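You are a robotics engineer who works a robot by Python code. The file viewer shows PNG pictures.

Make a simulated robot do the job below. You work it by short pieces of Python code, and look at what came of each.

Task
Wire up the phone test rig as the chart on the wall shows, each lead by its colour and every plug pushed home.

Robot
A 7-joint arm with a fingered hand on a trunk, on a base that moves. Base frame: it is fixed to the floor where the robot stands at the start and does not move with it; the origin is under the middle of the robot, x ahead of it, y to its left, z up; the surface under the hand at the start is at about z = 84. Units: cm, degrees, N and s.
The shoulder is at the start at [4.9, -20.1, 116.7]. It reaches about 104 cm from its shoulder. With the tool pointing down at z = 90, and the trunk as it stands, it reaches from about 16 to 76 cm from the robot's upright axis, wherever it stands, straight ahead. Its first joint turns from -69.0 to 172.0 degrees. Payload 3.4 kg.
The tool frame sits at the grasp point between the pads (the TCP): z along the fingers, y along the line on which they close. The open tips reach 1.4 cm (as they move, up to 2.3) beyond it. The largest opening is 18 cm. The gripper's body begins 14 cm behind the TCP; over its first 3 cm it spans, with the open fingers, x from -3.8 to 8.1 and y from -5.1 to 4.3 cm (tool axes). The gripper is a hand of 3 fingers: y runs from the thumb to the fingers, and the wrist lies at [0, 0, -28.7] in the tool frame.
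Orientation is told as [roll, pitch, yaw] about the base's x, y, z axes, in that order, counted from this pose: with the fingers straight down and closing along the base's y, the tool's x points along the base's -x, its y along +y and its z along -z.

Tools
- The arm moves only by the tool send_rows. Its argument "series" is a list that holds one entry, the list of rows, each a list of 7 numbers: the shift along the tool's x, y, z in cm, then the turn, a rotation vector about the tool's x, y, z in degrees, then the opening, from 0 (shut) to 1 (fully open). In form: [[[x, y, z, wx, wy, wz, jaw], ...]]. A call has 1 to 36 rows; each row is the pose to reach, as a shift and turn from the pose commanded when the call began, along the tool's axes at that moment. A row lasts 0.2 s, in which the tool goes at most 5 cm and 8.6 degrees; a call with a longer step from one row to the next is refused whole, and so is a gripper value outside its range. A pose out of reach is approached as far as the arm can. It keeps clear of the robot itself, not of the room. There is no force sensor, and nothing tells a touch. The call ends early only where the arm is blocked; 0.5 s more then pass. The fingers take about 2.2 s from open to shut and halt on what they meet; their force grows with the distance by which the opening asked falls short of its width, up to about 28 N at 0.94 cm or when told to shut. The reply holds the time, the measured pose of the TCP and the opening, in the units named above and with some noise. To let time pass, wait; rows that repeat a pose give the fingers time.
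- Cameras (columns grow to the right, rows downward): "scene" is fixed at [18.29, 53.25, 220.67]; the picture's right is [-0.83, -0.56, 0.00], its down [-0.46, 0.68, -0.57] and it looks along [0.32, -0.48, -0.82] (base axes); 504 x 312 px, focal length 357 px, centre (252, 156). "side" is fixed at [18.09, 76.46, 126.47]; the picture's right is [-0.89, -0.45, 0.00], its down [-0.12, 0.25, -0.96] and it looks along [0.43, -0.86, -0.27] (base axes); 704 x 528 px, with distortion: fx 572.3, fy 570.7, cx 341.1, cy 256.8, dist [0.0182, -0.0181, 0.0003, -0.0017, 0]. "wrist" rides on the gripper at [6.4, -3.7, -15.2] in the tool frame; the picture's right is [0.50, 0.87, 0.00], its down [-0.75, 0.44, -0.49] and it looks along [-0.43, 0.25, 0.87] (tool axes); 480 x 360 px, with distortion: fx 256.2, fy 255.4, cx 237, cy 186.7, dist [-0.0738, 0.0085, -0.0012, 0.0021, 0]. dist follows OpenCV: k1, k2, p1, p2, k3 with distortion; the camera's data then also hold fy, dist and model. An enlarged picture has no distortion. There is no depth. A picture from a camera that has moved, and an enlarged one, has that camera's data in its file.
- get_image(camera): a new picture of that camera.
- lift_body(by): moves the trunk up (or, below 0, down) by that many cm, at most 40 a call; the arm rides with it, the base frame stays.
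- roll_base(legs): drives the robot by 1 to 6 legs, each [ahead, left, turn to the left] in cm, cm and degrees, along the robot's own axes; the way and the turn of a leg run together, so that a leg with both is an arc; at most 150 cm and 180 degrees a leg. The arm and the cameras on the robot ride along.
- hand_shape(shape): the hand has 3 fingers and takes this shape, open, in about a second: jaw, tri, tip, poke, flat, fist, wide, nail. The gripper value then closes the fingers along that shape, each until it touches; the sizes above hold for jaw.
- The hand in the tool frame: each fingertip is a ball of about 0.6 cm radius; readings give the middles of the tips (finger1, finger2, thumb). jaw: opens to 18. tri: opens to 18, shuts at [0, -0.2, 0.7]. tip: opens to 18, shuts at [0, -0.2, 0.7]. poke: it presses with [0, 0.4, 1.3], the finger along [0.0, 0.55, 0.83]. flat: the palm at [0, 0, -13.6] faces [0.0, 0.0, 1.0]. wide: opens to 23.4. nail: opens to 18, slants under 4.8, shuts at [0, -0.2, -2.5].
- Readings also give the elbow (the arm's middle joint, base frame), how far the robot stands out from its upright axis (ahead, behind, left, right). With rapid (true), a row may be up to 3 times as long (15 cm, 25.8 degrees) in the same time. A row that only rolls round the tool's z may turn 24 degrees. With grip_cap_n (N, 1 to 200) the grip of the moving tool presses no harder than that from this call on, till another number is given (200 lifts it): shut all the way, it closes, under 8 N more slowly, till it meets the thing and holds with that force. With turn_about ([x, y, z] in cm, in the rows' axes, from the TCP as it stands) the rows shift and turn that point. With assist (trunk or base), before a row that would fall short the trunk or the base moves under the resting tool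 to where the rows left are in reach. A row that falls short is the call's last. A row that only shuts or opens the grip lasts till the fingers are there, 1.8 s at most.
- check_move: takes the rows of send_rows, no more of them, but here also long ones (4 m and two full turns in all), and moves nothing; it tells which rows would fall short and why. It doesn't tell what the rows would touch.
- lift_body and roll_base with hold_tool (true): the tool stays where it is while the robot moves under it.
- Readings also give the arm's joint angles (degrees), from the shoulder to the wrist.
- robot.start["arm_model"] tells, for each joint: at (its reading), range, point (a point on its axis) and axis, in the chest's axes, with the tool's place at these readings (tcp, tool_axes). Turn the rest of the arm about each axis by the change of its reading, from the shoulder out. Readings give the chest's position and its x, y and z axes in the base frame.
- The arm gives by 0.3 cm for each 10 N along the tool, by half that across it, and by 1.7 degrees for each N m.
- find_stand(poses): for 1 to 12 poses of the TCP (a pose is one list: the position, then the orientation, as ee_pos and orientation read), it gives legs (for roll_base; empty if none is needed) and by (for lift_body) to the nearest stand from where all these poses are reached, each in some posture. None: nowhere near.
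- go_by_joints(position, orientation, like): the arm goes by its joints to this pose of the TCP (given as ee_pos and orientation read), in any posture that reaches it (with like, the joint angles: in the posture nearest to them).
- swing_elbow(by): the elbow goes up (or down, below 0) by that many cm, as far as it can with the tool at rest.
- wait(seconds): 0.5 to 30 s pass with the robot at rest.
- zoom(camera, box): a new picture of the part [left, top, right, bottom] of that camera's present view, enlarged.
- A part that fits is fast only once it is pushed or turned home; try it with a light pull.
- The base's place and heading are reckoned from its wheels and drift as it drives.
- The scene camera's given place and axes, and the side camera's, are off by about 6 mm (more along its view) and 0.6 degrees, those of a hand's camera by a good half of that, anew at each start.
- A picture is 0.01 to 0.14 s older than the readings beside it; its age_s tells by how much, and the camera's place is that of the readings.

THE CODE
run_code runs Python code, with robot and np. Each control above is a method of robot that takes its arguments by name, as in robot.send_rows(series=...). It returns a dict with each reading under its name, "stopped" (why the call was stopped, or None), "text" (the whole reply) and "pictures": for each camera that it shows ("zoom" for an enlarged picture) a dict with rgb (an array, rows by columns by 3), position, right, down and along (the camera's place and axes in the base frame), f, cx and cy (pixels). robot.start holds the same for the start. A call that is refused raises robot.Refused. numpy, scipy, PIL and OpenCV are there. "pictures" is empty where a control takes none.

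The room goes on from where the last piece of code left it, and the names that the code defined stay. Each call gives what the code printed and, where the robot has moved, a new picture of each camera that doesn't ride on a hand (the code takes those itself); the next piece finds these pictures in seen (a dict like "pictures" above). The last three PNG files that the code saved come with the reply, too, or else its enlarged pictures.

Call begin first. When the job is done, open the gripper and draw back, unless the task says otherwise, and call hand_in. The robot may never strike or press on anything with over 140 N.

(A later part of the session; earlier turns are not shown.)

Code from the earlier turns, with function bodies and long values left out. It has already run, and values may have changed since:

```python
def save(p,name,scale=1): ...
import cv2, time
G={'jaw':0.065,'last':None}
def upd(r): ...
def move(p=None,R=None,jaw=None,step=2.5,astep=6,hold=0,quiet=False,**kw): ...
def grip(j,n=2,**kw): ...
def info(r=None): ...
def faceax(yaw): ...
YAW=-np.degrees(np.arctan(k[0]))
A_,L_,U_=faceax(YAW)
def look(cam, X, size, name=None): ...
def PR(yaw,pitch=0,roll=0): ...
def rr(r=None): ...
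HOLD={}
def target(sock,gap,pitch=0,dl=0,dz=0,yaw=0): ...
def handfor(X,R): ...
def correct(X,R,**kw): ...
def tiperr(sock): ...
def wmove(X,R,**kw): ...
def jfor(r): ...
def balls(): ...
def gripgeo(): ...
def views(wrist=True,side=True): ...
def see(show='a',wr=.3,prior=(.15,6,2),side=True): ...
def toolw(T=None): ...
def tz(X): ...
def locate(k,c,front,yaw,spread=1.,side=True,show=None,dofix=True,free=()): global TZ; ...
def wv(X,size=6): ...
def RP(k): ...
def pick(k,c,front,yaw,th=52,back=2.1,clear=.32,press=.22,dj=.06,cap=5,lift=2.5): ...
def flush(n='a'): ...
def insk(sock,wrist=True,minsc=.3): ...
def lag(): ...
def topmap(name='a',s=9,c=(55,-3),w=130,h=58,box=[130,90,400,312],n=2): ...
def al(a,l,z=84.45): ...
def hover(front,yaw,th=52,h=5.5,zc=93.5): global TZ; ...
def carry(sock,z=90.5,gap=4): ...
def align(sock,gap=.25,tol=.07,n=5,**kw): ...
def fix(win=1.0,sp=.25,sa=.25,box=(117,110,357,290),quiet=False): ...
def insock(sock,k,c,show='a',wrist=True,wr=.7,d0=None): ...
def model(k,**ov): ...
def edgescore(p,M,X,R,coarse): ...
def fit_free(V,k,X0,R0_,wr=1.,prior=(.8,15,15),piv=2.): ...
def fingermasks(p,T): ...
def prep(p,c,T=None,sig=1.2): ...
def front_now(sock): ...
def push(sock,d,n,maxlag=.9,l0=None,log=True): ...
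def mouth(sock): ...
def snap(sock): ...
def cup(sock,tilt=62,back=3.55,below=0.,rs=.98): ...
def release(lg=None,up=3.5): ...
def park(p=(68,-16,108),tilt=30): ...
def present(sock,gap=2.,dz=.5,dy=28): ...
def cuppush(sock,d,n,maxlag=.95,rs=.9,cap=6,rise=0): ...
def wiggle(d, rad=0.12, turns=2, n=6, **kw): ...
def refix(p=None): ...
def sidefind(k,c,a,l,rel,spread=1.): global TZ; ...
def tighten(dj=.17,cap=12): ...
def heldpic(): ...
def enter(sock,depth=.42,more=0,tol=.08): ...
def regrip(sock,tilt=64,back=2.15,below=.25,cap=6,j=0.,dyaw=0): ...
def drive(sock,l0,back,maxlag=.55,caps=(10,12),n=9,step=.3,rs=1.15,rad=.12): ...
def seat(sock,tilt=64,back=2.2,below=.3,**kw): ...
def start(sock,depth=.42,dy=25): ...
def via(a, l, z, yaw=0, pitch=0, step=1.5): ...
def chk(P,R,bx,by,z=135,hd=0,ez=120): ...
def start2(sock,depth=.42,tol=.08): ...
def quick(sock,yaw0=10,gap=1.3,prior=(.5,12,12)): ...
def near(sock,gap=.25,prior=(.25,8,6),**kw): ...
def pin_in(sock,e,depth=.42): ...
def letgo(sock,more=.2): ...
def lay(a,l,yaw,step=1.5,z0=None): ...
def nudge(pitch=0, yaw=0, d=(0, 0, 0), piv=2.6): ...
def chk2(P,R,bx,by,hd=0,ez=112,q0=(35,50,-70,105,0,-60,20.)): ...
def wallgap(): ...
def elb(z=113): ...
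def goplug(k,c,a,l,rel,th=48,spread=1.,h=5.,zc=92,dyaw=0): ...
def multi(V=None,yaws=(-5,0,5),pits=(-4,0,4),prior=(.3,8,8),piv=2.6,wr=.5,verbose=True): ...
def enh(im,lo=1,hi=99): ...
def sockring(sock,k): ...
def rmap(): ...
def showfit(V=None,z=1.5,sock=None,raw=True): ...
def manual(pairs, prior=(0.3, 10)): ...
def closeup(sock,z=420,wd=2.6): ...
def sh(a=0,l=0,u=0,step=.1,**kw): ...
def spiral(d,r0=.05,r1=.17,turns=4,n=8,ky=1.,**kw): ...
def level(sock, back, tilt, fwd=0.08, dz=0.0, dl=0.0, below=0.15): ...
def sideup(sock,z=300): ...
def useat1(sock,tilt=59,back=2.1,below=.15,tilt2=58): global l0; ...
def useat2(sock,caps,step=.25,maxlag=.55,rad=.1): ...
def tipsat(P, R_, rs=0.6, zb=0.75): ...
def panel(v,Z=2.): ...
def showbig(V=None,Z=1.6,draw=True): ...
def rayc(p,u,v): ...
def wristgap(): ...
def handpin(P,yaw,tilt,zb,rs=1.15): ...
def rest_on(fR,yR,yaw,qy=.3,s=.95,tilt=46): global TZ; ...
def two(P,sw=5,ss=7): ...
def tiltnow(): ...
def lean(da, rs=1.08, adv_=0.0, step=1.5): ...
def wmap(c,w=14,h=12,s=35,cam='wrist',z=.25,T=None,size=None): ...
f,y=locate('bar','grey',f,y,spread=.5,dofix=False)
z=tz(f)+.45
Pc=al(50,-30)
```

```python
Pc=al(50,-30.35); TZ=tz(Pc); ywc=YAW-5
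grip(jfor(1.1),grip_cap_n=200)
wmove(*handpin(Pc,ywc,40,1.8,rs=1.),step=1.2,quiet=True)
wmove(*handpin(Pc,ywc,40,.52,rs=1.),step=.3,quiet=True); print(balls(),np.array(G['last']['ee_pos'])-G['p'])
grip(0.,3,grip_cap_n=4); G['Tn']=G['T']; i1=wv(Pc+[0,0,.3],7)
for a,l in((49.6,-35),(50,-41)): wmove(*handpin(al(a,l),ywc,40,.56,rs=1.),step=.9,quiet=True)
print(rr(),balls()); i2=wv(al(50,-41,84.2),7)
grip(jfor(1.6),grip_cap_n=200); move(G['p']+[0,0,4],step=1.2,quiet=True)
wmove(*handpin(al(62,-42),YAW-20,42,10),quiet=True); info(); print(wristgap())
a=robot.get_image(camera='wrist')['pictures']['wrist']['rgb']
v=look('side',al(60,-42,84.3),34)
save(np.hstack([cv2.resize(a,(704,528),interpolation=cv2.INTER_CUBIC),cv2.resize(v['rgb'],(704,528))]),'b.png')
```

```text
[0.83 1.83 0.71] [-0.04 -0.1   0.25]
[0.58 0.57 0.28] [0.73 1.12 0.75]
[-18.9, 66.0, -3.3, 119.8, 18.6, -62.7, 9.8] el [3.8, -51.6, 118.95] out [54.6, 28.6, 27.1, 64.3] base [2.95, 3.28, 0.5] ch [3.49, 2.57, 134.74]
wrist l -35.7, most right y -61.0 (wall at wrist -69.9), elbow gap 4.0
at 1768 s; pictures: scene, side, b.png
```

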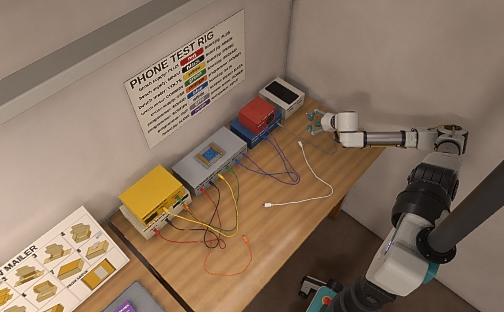

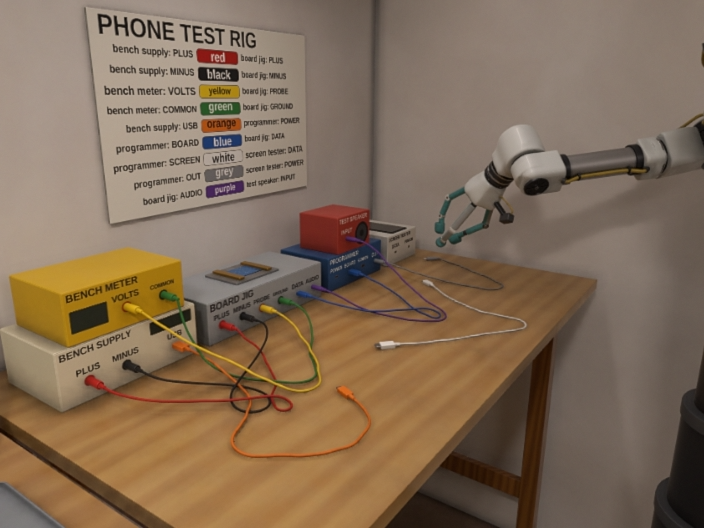

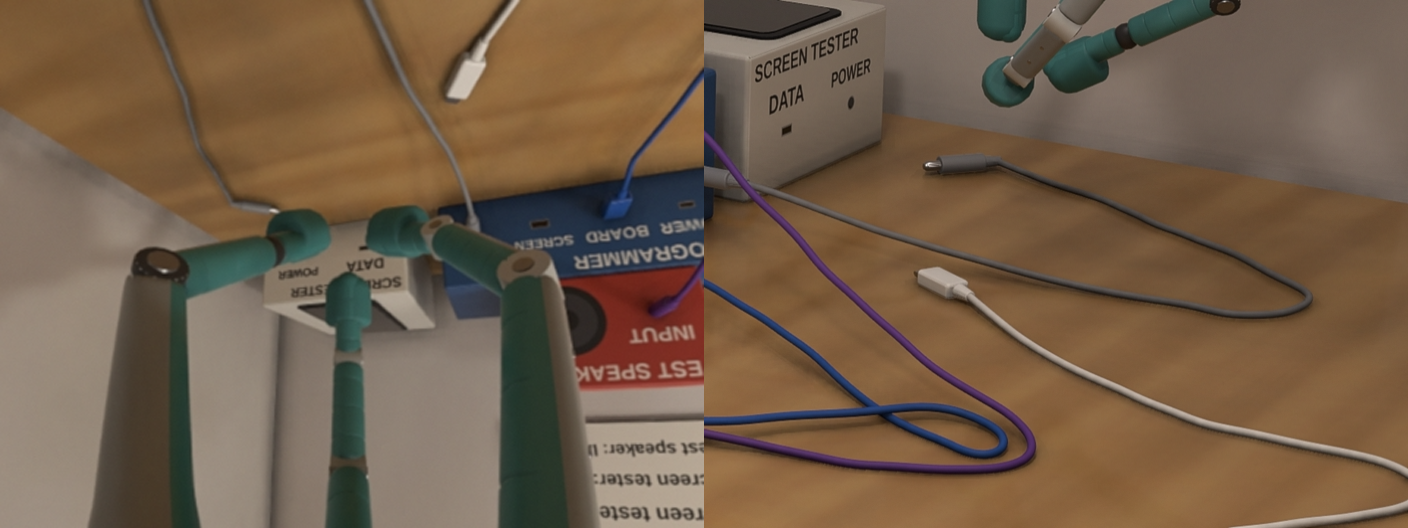

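```python
elb(108)
wmove(*handpin(al(54,-50),YAW-15,40,7),quiet=True); info(); print(wristgap())
save(np.hstack([wmap((56,-48),w=20,h=24,s=24),wmap((60,-48),w=20,h=32,s=18,cam='side',size=34)[:577]]),'a.png')
```

```text
[-12.9, 47.8, 4.3, 119.4, 16.7, -71.3, -10.0] el [3.17, -45.44, 108.53] out [54.7, 28.7, 27.1, 57.7] base [2.94, 3.29, 0.6] ch [3.4, 2.68, 134.81]
[-35.7, 46.3, 25.3, 120.2, 28.7, -57.9, -23.9] el [-7.05, -45.57, 112.3] out [45.6, 28.7, 27.1, 65.1] base [2.94, 3.29, 0.6] ch [3.45, 2.62, 134.74]
wrist l -45.6, most right y -61.8 (wall at wrist -68.4), elbow gap 8.4
at 1771 s; pictures: scene, side, a.png
```

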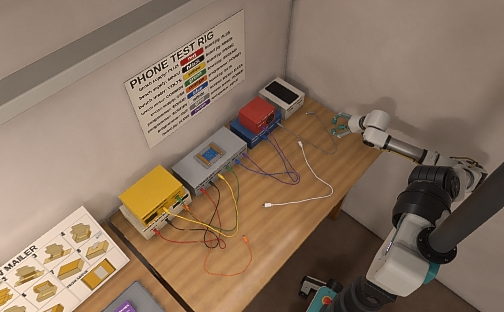

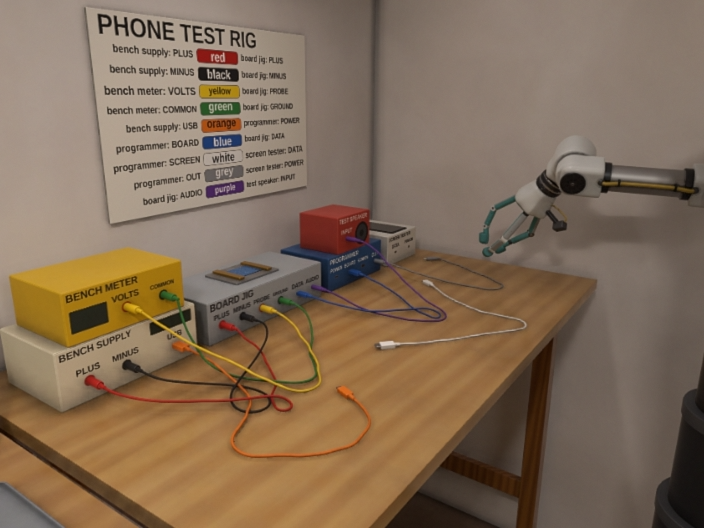

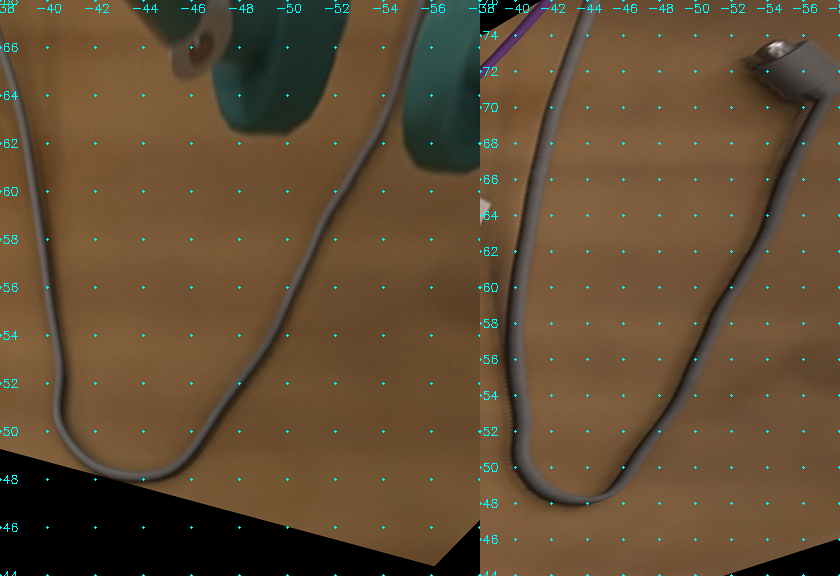

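```python
def tow(a,l,rel,path,tilt=40,r=1.25,cap=5,step=.9):
    global TZ; Pc=al(a,l); TZ=tz(Pc); yw=YAW+rel
    grip(jfor(r),grip_cap_n=200)
    wmove(*handpin(Pc,yw,tilt,4,rs=1.),quiet=True)
    wmove(*handpin(Pc,yw,tilt,1.8,rs=1.),step=1.2,quiet=True)
    wmove(*handpin(Pc,yw,tilt,.5,rs=1.),step=.3,quiet=True); print(balls(),np.array(G['last']['ee_pos'])-G['p'])
    G['Tn']=G['T']; G['log']=[wv(Pc+[0,0,.3],7)]; grip(0.,3,grip_cap_n=cap)
    for a,l,rl in path: wmove(*handpin(al(a,l),YAW+rl,tilt,.52,rs=1.),step=step,quiet=True)
    print(rr(),balls(),wristgap()); grip(jfor(1.6),grip_cap_n=200); move(G['p']+[0,0,4],step=1.2,quiet=True)
tow(56,-50.25,-22,[(51,-49,-20),(45.5,-48.3,-18)])
wmove(*handpin(al(60,-47),YAW-20,42,9),quiet=True); info(); print(wristgap())
save(np.hstack([wmap((58,-46),w=26,h=24,s=24),wmap((56,-46),w=26,h=32,s=18,cam='side',size=38)[:577]]),'a.png')
```

```text
[0.74 1.98 0.77] [ 0.04 -0.27  0.33]
[0.63 0.55 0.27] [0.73 1.09 0.72] wrist l -43.0, most right y -57.8 (wall at wrist -67.3), elbow gap 12.7
[-22.1, 50.6, 11.8, 117.6, 20.5, -64.2, -11.1] el [-0.4, -46.82, 111.54] out [51.9, 28.7, 27.1, 62.1] base [2.96, 3.28, 0.5] ch [3.33, 2.62, 134.74]
wrist l -40.6, most right y -58.8 (wall at wrist -69.4), elbow gap 8.1
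at 1785 s; pictures: scene, side, a.png
```

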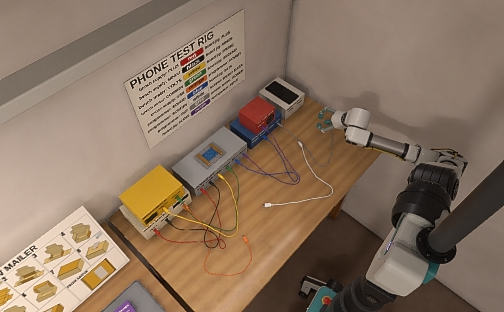

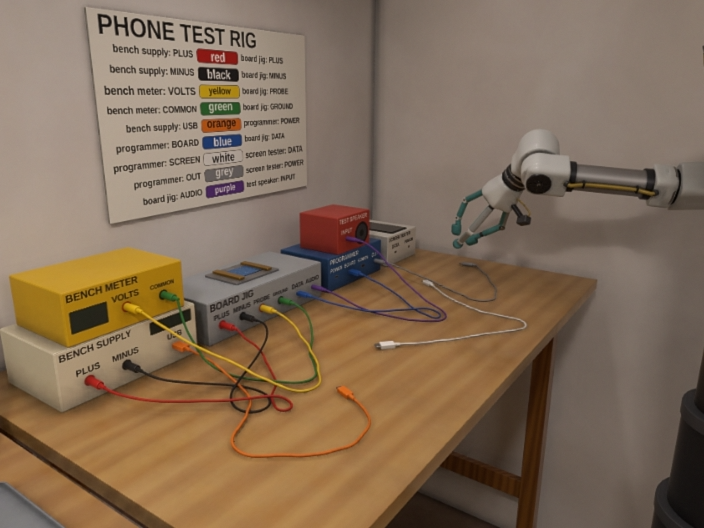

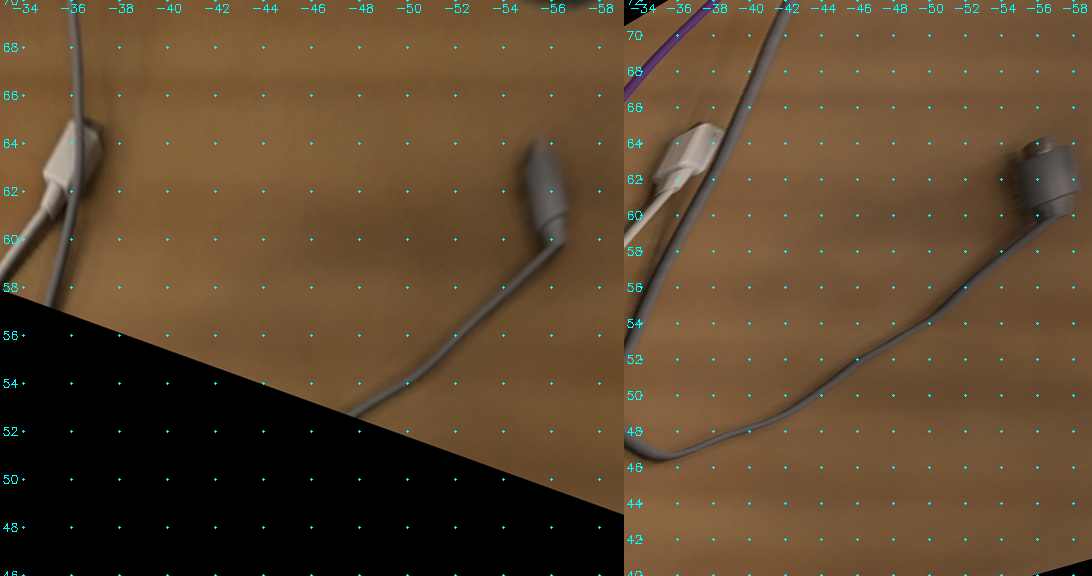

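```python
wmove(*handpin(al(49,-27.5),YAW-20,40,7),quiet=True); info(); print(wristgap())
save(np.hstack([wmap((52,-26),w=22,h=20,s=28),wmap((48,-22),w=30,h=32,s=17.5,cam='side',size=40)[:561]]),'a.png')
```

```text
[-23.0, 36.9, -10.8, 138.4, -6.9, -83.6, 0.9] el [-3.33, -39.36, 104.59] out [44.2, 28.7, 27.1, 51.2] base [2.94, 3.29, 0.6] ch [3.48, 2.69, 134.85]
wrist l -21.4, most right y -47.9 (wall at wrist -68.3), elbow gap 15.1
at 1788 s; pictures: scene, side, a.png
```

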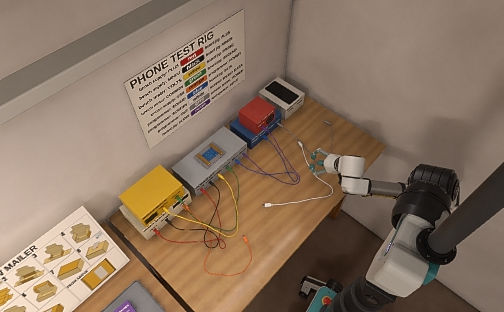

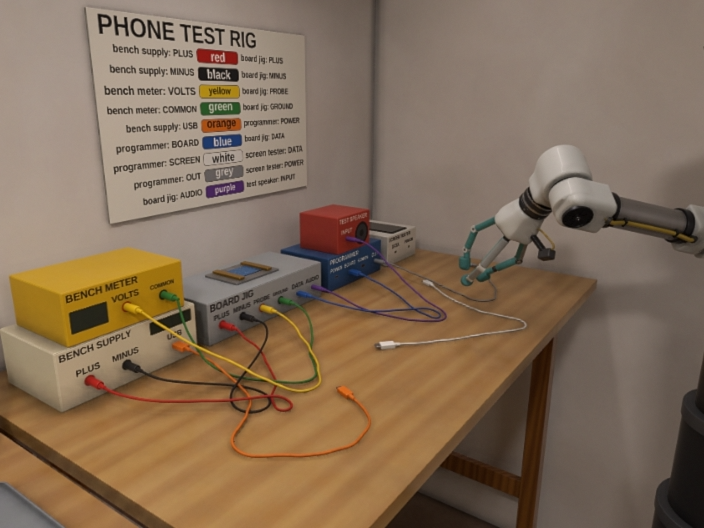

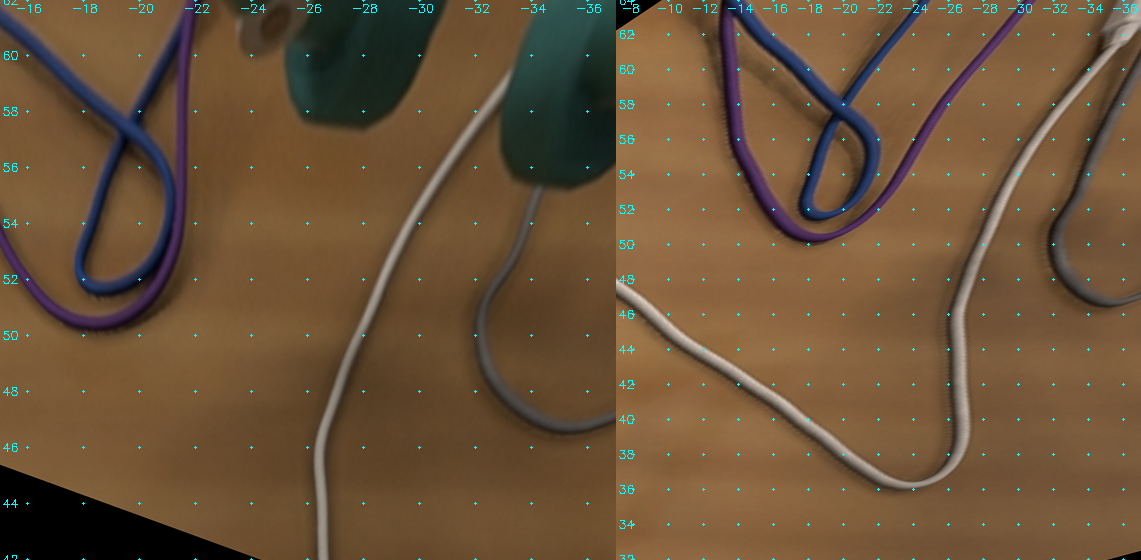

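```python
tow(54,-29.65,-26,[(49,-25.8,-26),(45,-23,-24)],tilt=32)
wmove(*handpin(al(54,-29),YAW-25,42,7),quiet=True); info()
save(np.hstack([wmap((56,-29),w=22,h=20,s=28),wmap((48,-22),w=36,h=40,s=14,cam='side',size=48)[:561]]),'a.png')
```

```text
[0.74 1.71 0.73] [-0.01 -0.26  0.28]
[0.59 0.71 0.32] [0.66 1.04 0.73] wrist l -17.2, most right y -44.1 (wall at wrist -68.3), elbow gap 18.5
[-13.4, 35.4, -12.6, 131.1, -7.1, -85.8, 2.2] el [1.24, -38.5, 103.05] out [48.8, 28.7, 27.1, 50.4] base [2.95, 3.28, 0.6] ch [3.53, 2.71, 134.86]
at 1802 s; pictures: scene, side, a.png
```

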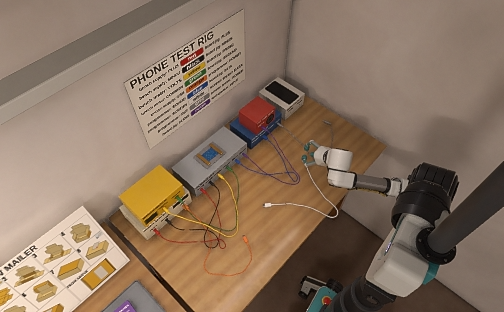

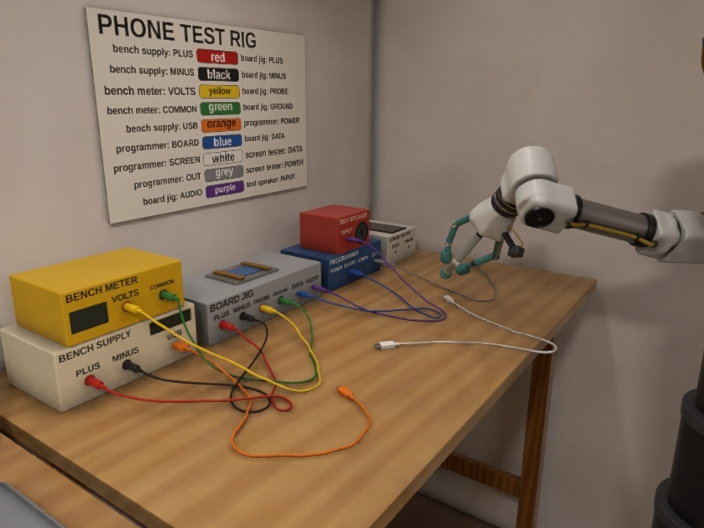

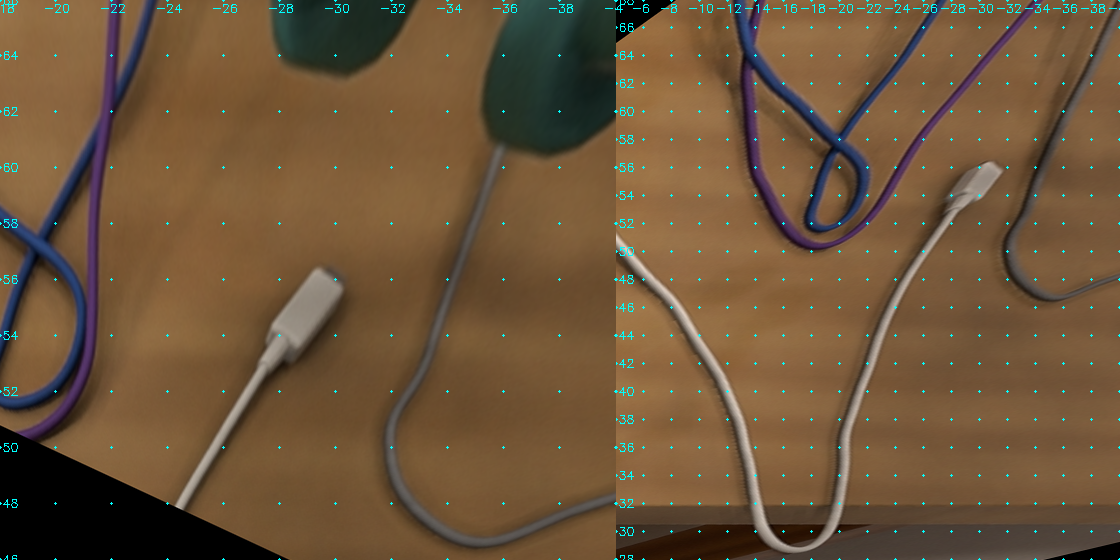

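```python
f,y=goplug('C','white',55.7,-29.6,-33,th=50,spread=.5,h=4.5,zc=90)
print(f@A_,f@L_,y-YAW, wristgap())
```

```text
side: a,l 55.6 -29.9 rel yaw -38.0 score 0.92
[-11.2, 26.9, -19.3, 122.5, -27.3, -87.1, 13.0] el [1.62, -33.13, 99.78] out [48.1, 28.7, 27.1, 44.6] base [2.94, 3.28, 0.6] ch [3.55, 2.84, 134.79]
wall gap 22.0
plug [ 50.55 -37.79  84.29] (a,l 55.6 -29.8) yaw -47.7 score 0.90 {}
55.61840482727475 -29.83306434610271 -39.08318317813158 wrist l -15.4, most right y -41.3 (wall at wrist -69.2), elbow gap 22.0
at 1804 s; pictures: scene, side, a.png
```

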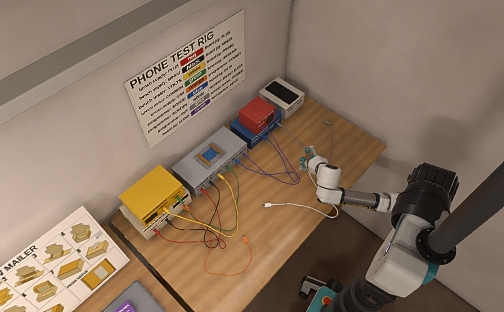

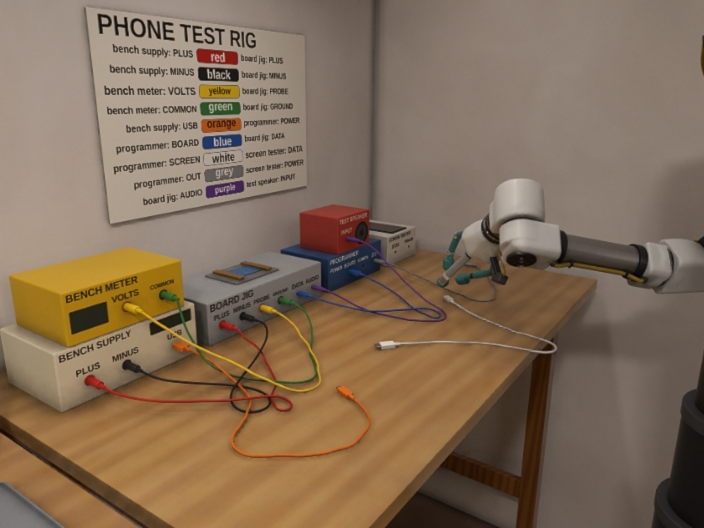

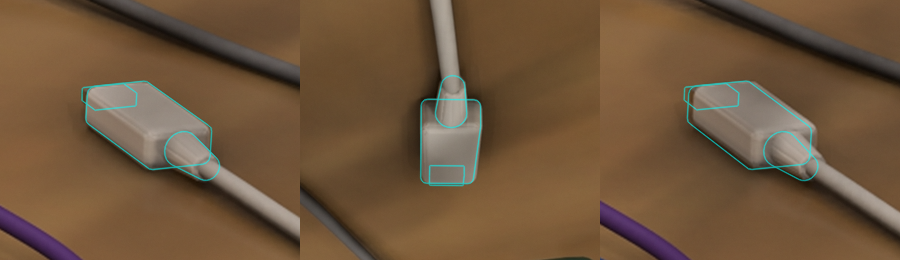

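```python
G['pics']=[]
pick('C','white',f,y,th=50,back=2.05,press=.3,dj=.1,cap=5,lift=1.5)
z=tz(f)+.4
via(61,-39,z+3,yaw=-42,step=2)
via(68,-51,z+2,yaw=-50,step=2)
lay(65,-47,-55,step=1.)
wmove(*handpin(al(65,-47),YAW-30,44,7),quiet=True); info()
save(np.hstack([wmap((63,-48),w=22,h=20,s=28),wmap((54,-36),w=44,h=40,s=14,cam='side',size=52)[:561]]),'b.png')
```

```text
centre 0.15 axial -0.05 yaw 0.6 sc 0.85; ez -0.12 down [-0.04 -0.19  0.33] [0.75 2.87 0.77] [1.72 1.84 1.82]
closed [1.25 0.45 1.13] lifted [1.36 0.9  1.28]
via 61 -39 87.31383306434611 [1.36 0.9  1.28]
via 68 -51 86.31383306434611 [1.36 0.9  1.28]
via 65 -47 85.20600000000002 [1.36 0.9  1.28]
via 65 -47 84.45600000000002 [1.36 0.9  1.28]
[-5.7, 44.7, 0.2, 107.7, 9.4, -69.6, -4.4] el [6.46, -43.57, 106.84] out [56.6, 28.6, 27.1, 62.6] base [2.94, 3.28, 0.6] ch [3.48, 2.63, 134.72]
at 1823 s; pictures: scene, side, a.png, b.png
```

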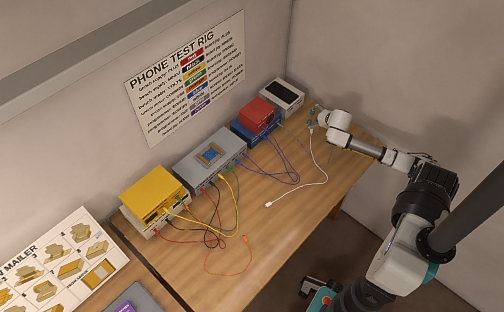

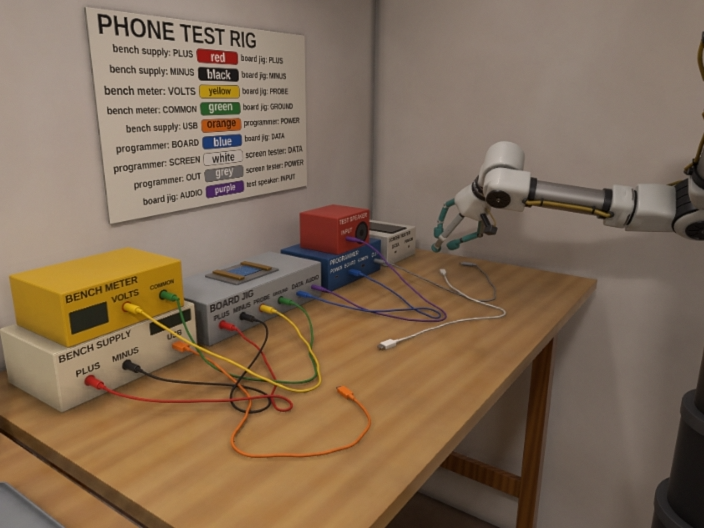

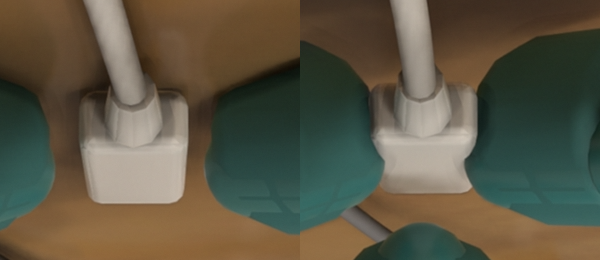

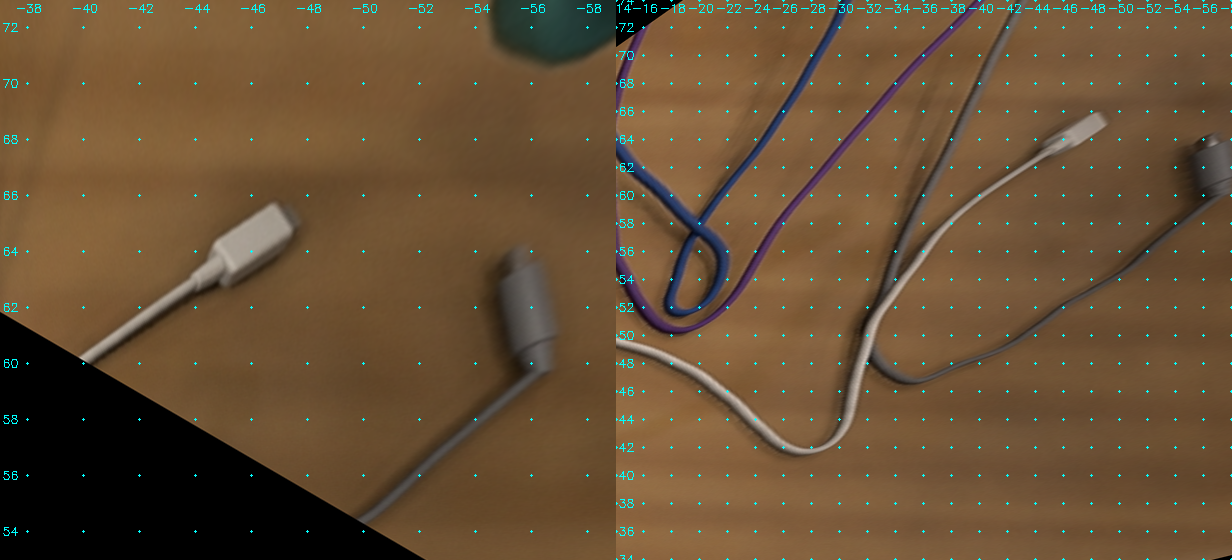

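```python
fW,yW=locate('C','white',al(65,-46.9),YAW-57,spread=.5); p1=G['pics']
f,y=sidefind('bar','grey',63.2,-55.5,12,spread=.5)
hover(f,YAW-18,th=50,h=4.5,zc=90); print(wristgap(), G['last']['stands out'])
f,y=locate('bar','grey',f,y,spread=.5); print(y-YAW)
save(np.hstack(p1+G['pics']),'a.png')
```

```text
plug [ 57.04 -56.26  84.31] (a,l 64.8 -47.1) yaw -67.0 score 0.82 {}
side: a,l 63.1 -55.7 rel yaw 11.9 score 1.21
[-26.4, 48.3, 15.5, 104.2, 17.8, -42.2, -16.6] el [-2.32, -45.91, 111.04] out [51.5, 28.6, 27.1, 70.5] base [2.94, 3.29, 0.5] ch [3.31, 2.64, 134.74]
wrist l -48.5, most right y -67.2 (wall at wrist -69.0), elbow gap 8.8 [51.5, 28.6, 27.1, 70.5]
plug [ 54.18 -64.24  84.39] (a,l 63.2 -55.4) yaw 3.3 score 1.08 {}
11.862064212667786
at 1825 s; pictures: scene, side, a.png
```

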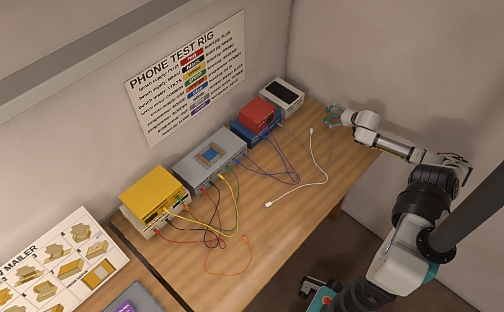

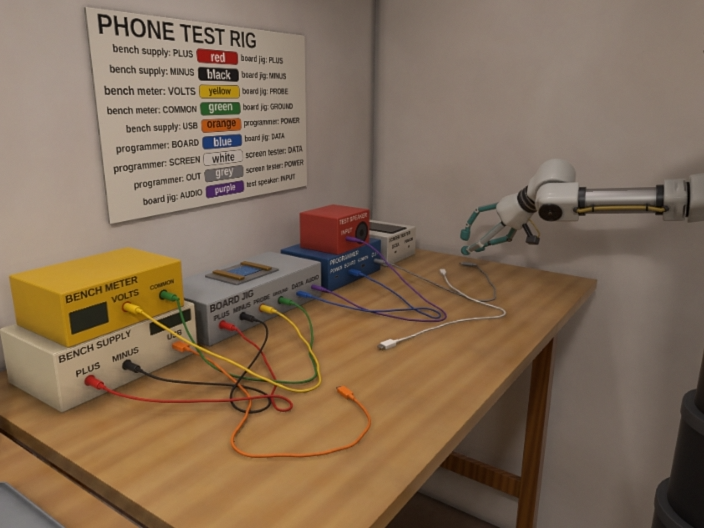

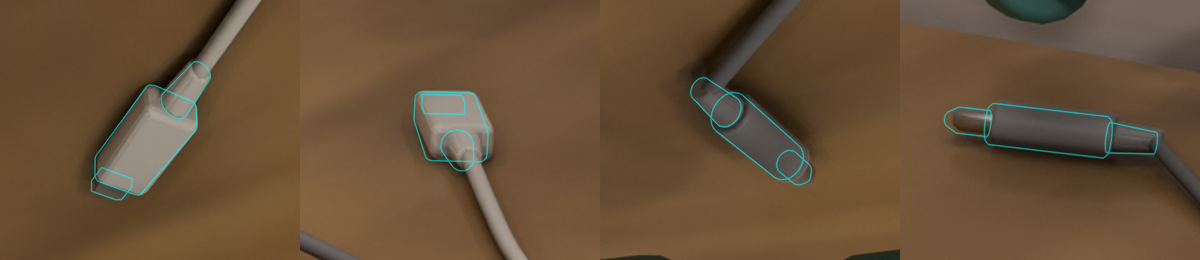

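```python
TZ=tz(f); Pq=f-faceax(y)[0]*2.25
wmove(*handpin(Pq,YAW-12,48,2.,rs=1.55),step=1,quiet=True)
wmove(*handpin(Pq,YAW-12,48,.68,rs=1.55),step=.3,quiet=True); print(wristgap(),balls())
wmove(*handpin(Pq+L_*1.25,YAW-14,48,.68,rs=1.55),step=.25,quiet=True)
wmove(*handpin(Pq+L_*.95,YAW-14,48,.68,rs=1.55),step=.25,quiet=True)
move(G['p']+[0,0,4],step=1,quiet=True)
f,y=locate('bar','grey',f+L_*-.1,YAW-12,spread=.6); print(y-YAW)
save(np.hstack(G['pics']),'a.png')
```

```text
wrist l -51.7, most right y -69.0 (wall at wrist -68.9), elbow gap 7.0 [0.89 2.75 0.79]
plug [ 54.27 -64.1   84.39] (a,l 63.2 -55.3) yaw -2.6 score 1.12 {}
6.00449163772074
at 1832 s; pictures: scene, side, a.png
```

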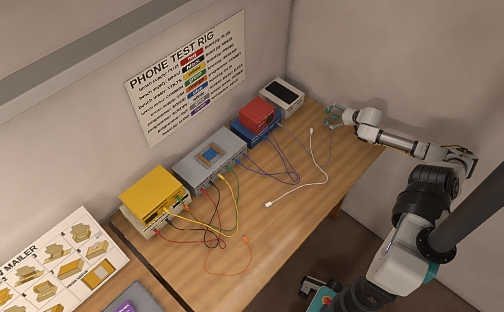

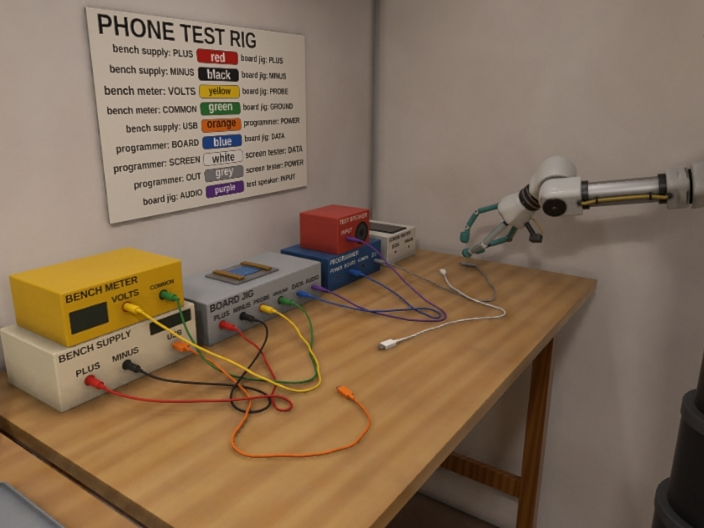

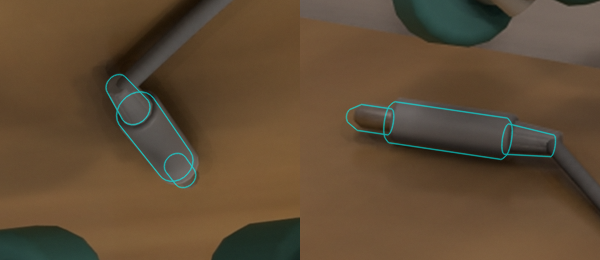

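```python
def rest2(fR,yR,yaw,qy=.75,s=.75,tilt=45,over=2.5):
    global TZ; TZ=tz(fR); w,n,_=faceax(yR); a=faceax(yaw)[0]; P=fR+n*qy+a*s; G['restP']=(P,yaw); G['Tn']=G['T']
    wmove(*handpin(P-a*over+L_*.5,yaw,48,2.3),step=2.5,astep=6,quiet=True)
    wmove(*handpin(P,yaw,tilt,1.9),step=1.,astep=6,quiet=True); print('over',rr())
    G['log']=[wv(P+[0,0,.5],7)]
    wmove(*handpin(P,yaw,tilt,1.0),step=.35,quiet=True); print('down',rr(),balls()); G['log'].append(wv(P+[0,0,.5],7))
    wmove(*handpin(P,yaw,tilt,.35),step=.2,quiet=True); print('down',rr(),balls(),np.array(G['last']['ee_pos'])-G['p'])
    G['log'].append(wv(P+[0,0,.5],7)); G['log'].append(cv2.resize(look('side',P,9)['rgb'],(347,260)))
    save(np.hstack(G['log']),'b.png')
yh=YAW-7; Pn=f-faceax(y)[0]*1.7; f2=Pn+faceax(yh)[0]*1.7
hover(f2,yh,th=50,h=3.2,zc=88); print(wristgap())
G['pics']=[]
pick('bar','grey',f2,yh,th=50,back=1.7,press=.3,dj=.08,cap=3,lift=1.5)
rest2(fW,yW,YAW-8)
```

```text
[-34.1, 56.6, 15.8, 100.0, 31.6, -27.6, -26.3] el [-3.26, -49.26, 116.1] out [51.5, 28.6, 27.1, 72.6] base [2.94, 3.29, 0.6] ch [3.41, 2.54, 134.67]
wrist l -53.1, most right y -69.3 (wall at wrist -68.8), elbow gap 5.3
centre 0.29 axial 0.11 yaw 13.0 sc 0.93; ez -0.02 down [ 0.01 -0.33  0.25] [0.53 2.39 0.64] [1.66 1.63 1.51]
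closed [1.08 0.55 0.91] lifted [0.97 0.61 1.07]
over [1.06 0.61 1.07]
down [1.06 0.61 1.06] [1.09 2.03 1.1 ]
down [0.94 0.61 1.07] [0.74 1.62 0.61] [ 0.11 -0.24  0.27]
at 1846 s; pictures: scene, side, a.png, b.png
```

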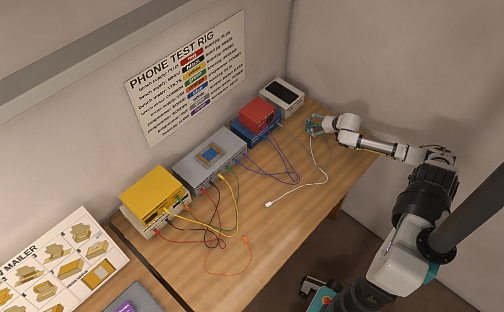

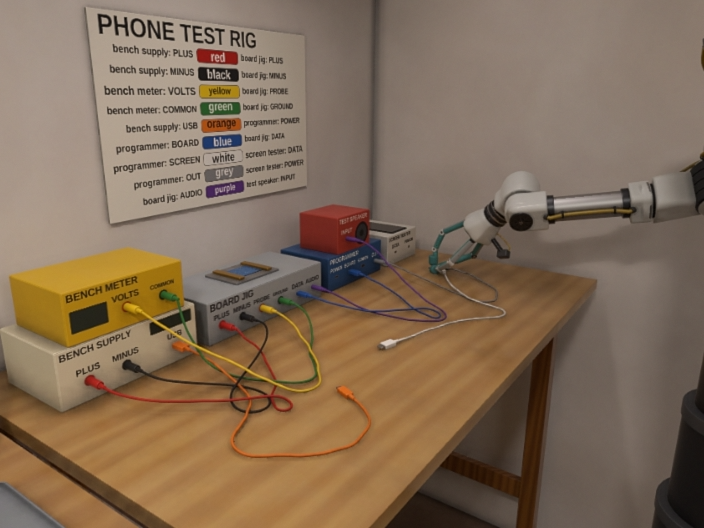

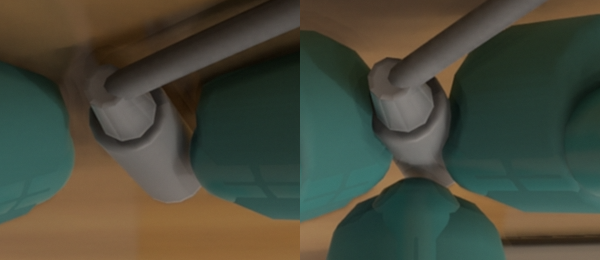

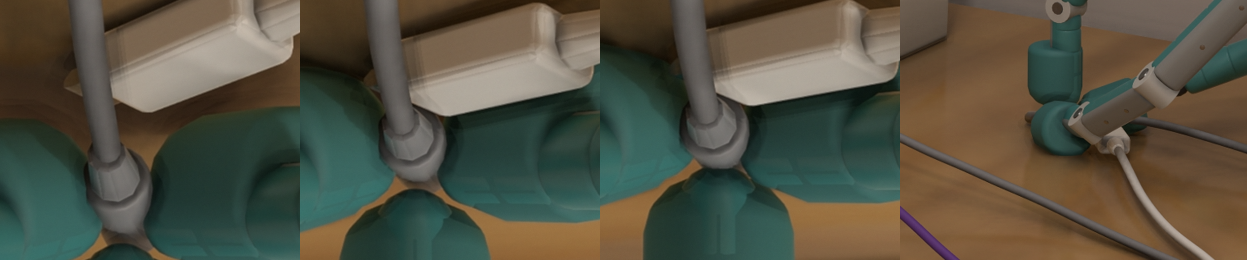

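```python
P,yw=G['restP']
i0=two(P+[0,0,.8])
wmove(*handpin(P,yw,45,1.4),step=.3,quiet=True); print(rr()); i1=two(P+[0,0,1.5])
upd(robot.wait(seconds=1.5)); print(rr()); i2=two(P+[0,0,1.5])
save(np.vstack([i0,i1,i2]),'a.png')
```

```text
[1.13 0.52 0.94]
[1.07 0.58 1.13]
at 1849 s; pictures: scene, side, a.png
```

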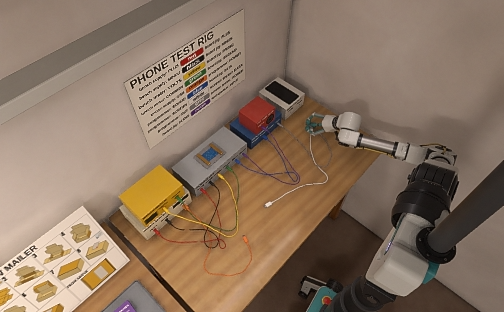

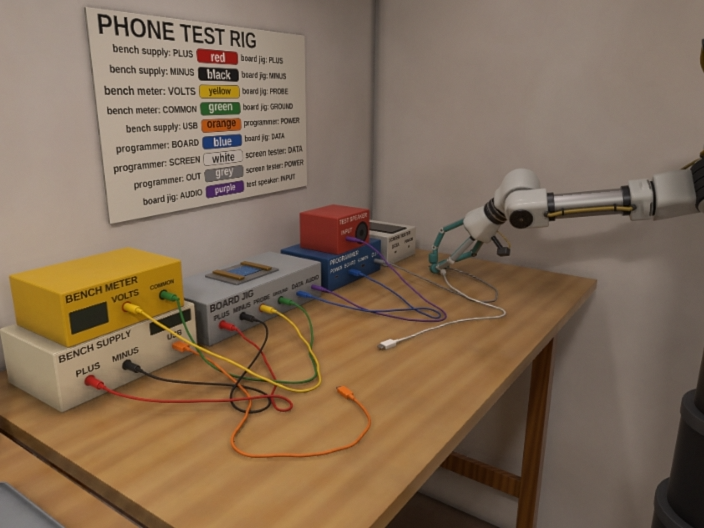

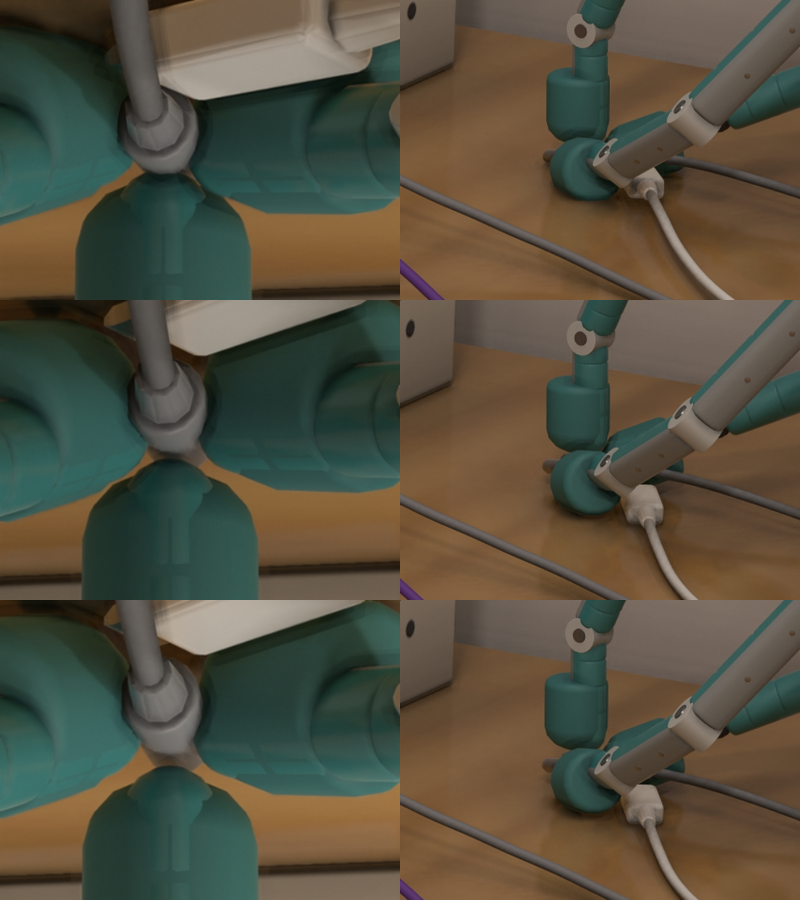

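```python
Rp=PR(yw+3,-11); Pw=np.array([P[0],P[1],tz(P)+1.42]); X=Pw+Rp[:,0]*1.45
p_,R_=handpin(P,yw,45,1.4); HOLD.update(k='bar',c='grey',X=R_.T@(X-p_),R=R_.T@Rp)
move(G['p']+[0,0,1.0],step=.6,quiet=True)
G['wide']=False
move(*handfor(*target('tPOWER',1.2,dz=.1,yaw=0)),step=2.,astep=5,quiet=True); see(None,wr=.5,prior=(.3,5,5)); gripgeo()
print(rr(),tiperr('tPOWER'),wristgap(),G['nfix'])
save(showfit(sock='tPOWER'),'a.png')
```

```text
fix n 4 res 0.001 shift [-0.74 -0.15 -0.02] rot [-0.02 -0.   -0.41]
  in hand [-0.04 -0.02 -0.31] [-0.46 -1.15] ypr [-1.26 -0.32 -0.67] [0.36, -0.02]
  pinch 1.32 behind, 0.37 above axis; top tip 0.87 behind, 1.24 above; lean 56.4
  tip depth,left,up [-1.43 -0.33 -0.28] r [1.02 0.51 0.93]
[1.02 0.51 0.93] [-1.43 -0.33 -0.28] wrist l -52.6, most right y -69.6 (wall at wrist -70.4), elbow gap 7.9 4
at 1853 s; pictures: scene, side, a.png
```

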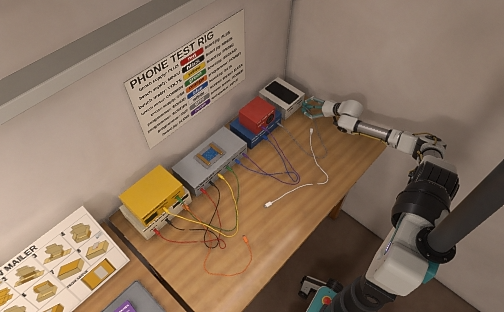

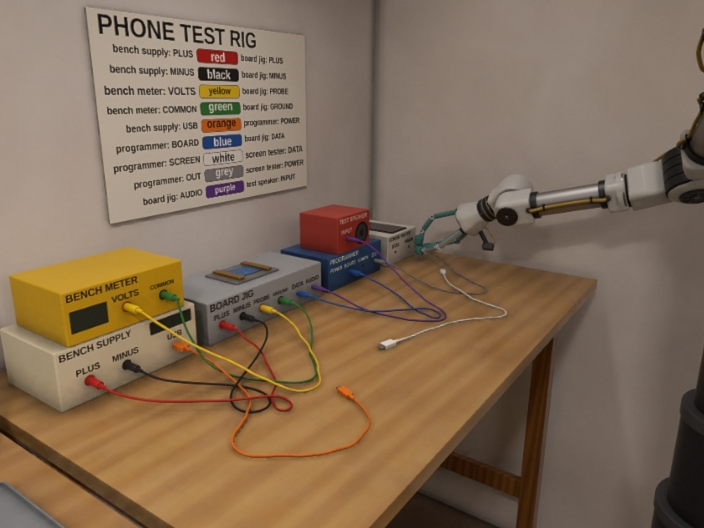

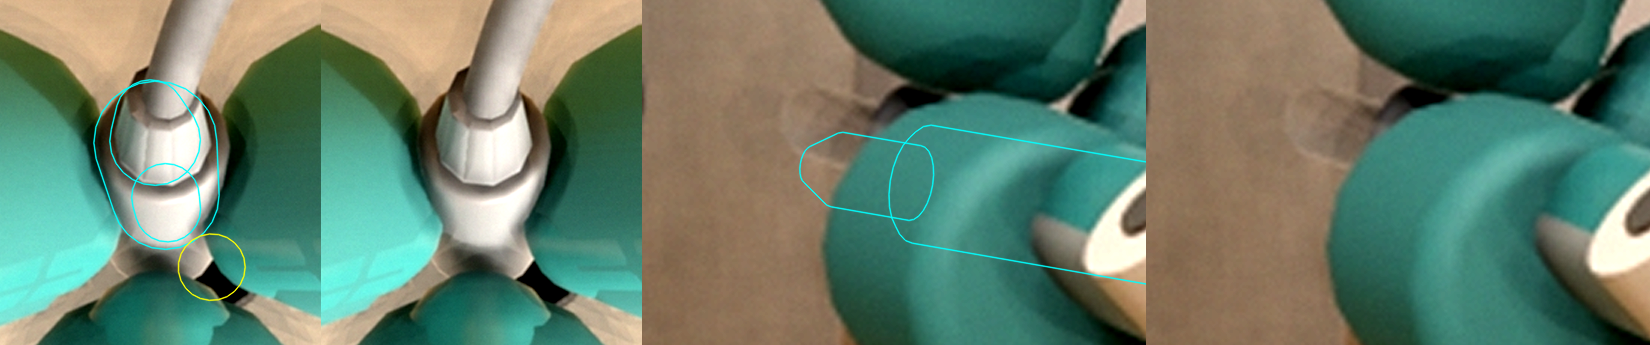

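```python
nudge(pitch=6,yaw=-1.4,d=(.17,.06,0))
correct(*target('tPOWER',.2,dl=.07,dz=.06,pitch=5.5,yaw=-1),step=.8,astep=5)
G['V']=views(); print(tiperr('tPOWER'))
save(showfit(sock='tPOWER'),'a.png')
```

```text
pnp: few 3
fix n 3 res 9.000 shift [-0.73 -0.05 -0.1 ] rot [ 0.   0.  -0.4]
  tip depth,left,up [-0.23  0.12  0.11] r [1.11 0.82 1.13]
[-0.23  0.12  0.11]
at 1854 s; pictures: scene, side, a.png
```

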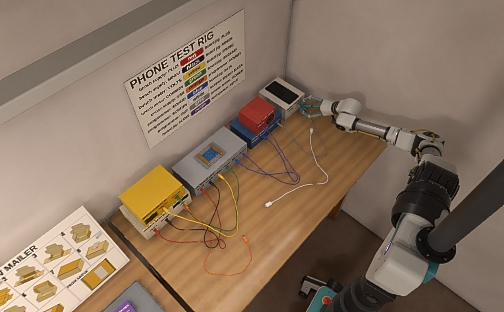

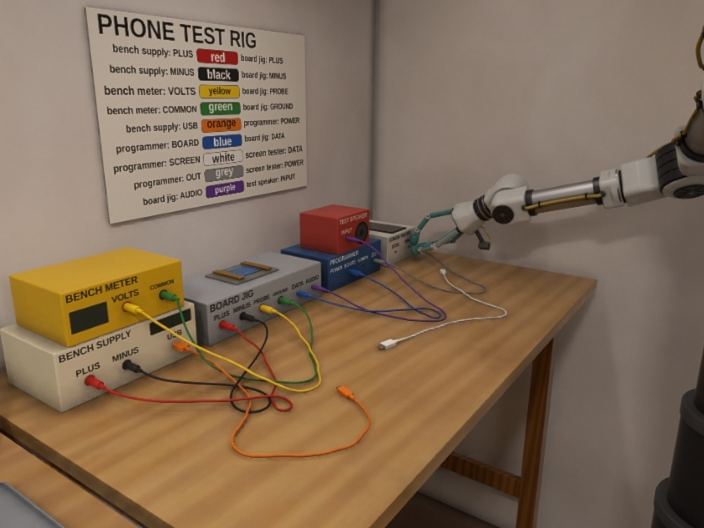

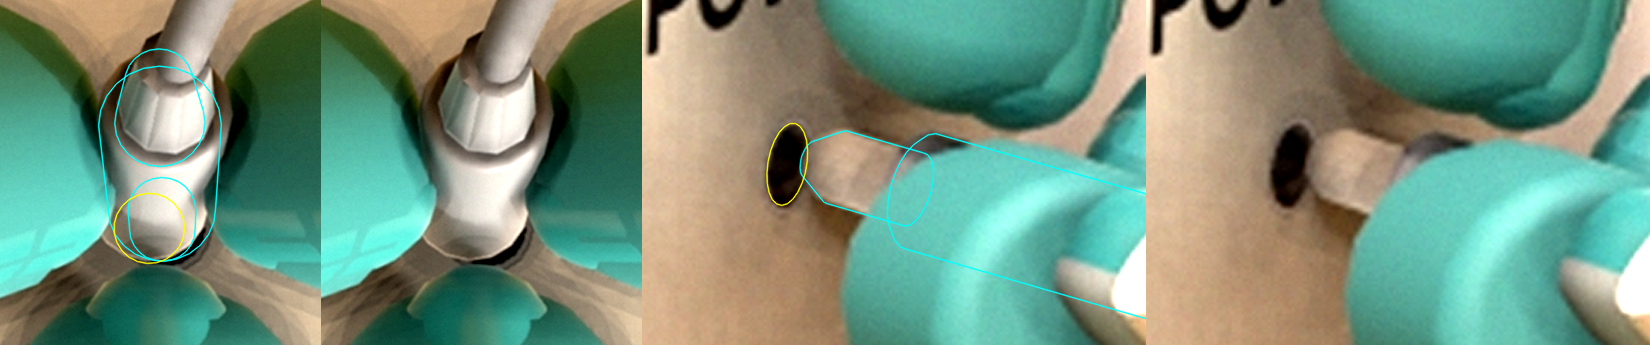

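```python
sh(0,.15,-.04,step=.2)
spiral(.55,r0=.03,r1=.08,turns=2,n=6)
G['V']=views(); print(tiperr('tPOWER'))
save(showfit(sock='tPOWER'),'a.png')
```

```text
pnp: few 3
fix n 3 res 9.000 shift [-0.73 -0.05 -0.1 ] rot [ 0.   0.  -0.4]
  tip depth,left,up [0.57 0.09 0.21] r [1.09 1.   1.13]
[0.57 0.09 0.21]
at 1858 s; pictures: scene, side, a.png
```

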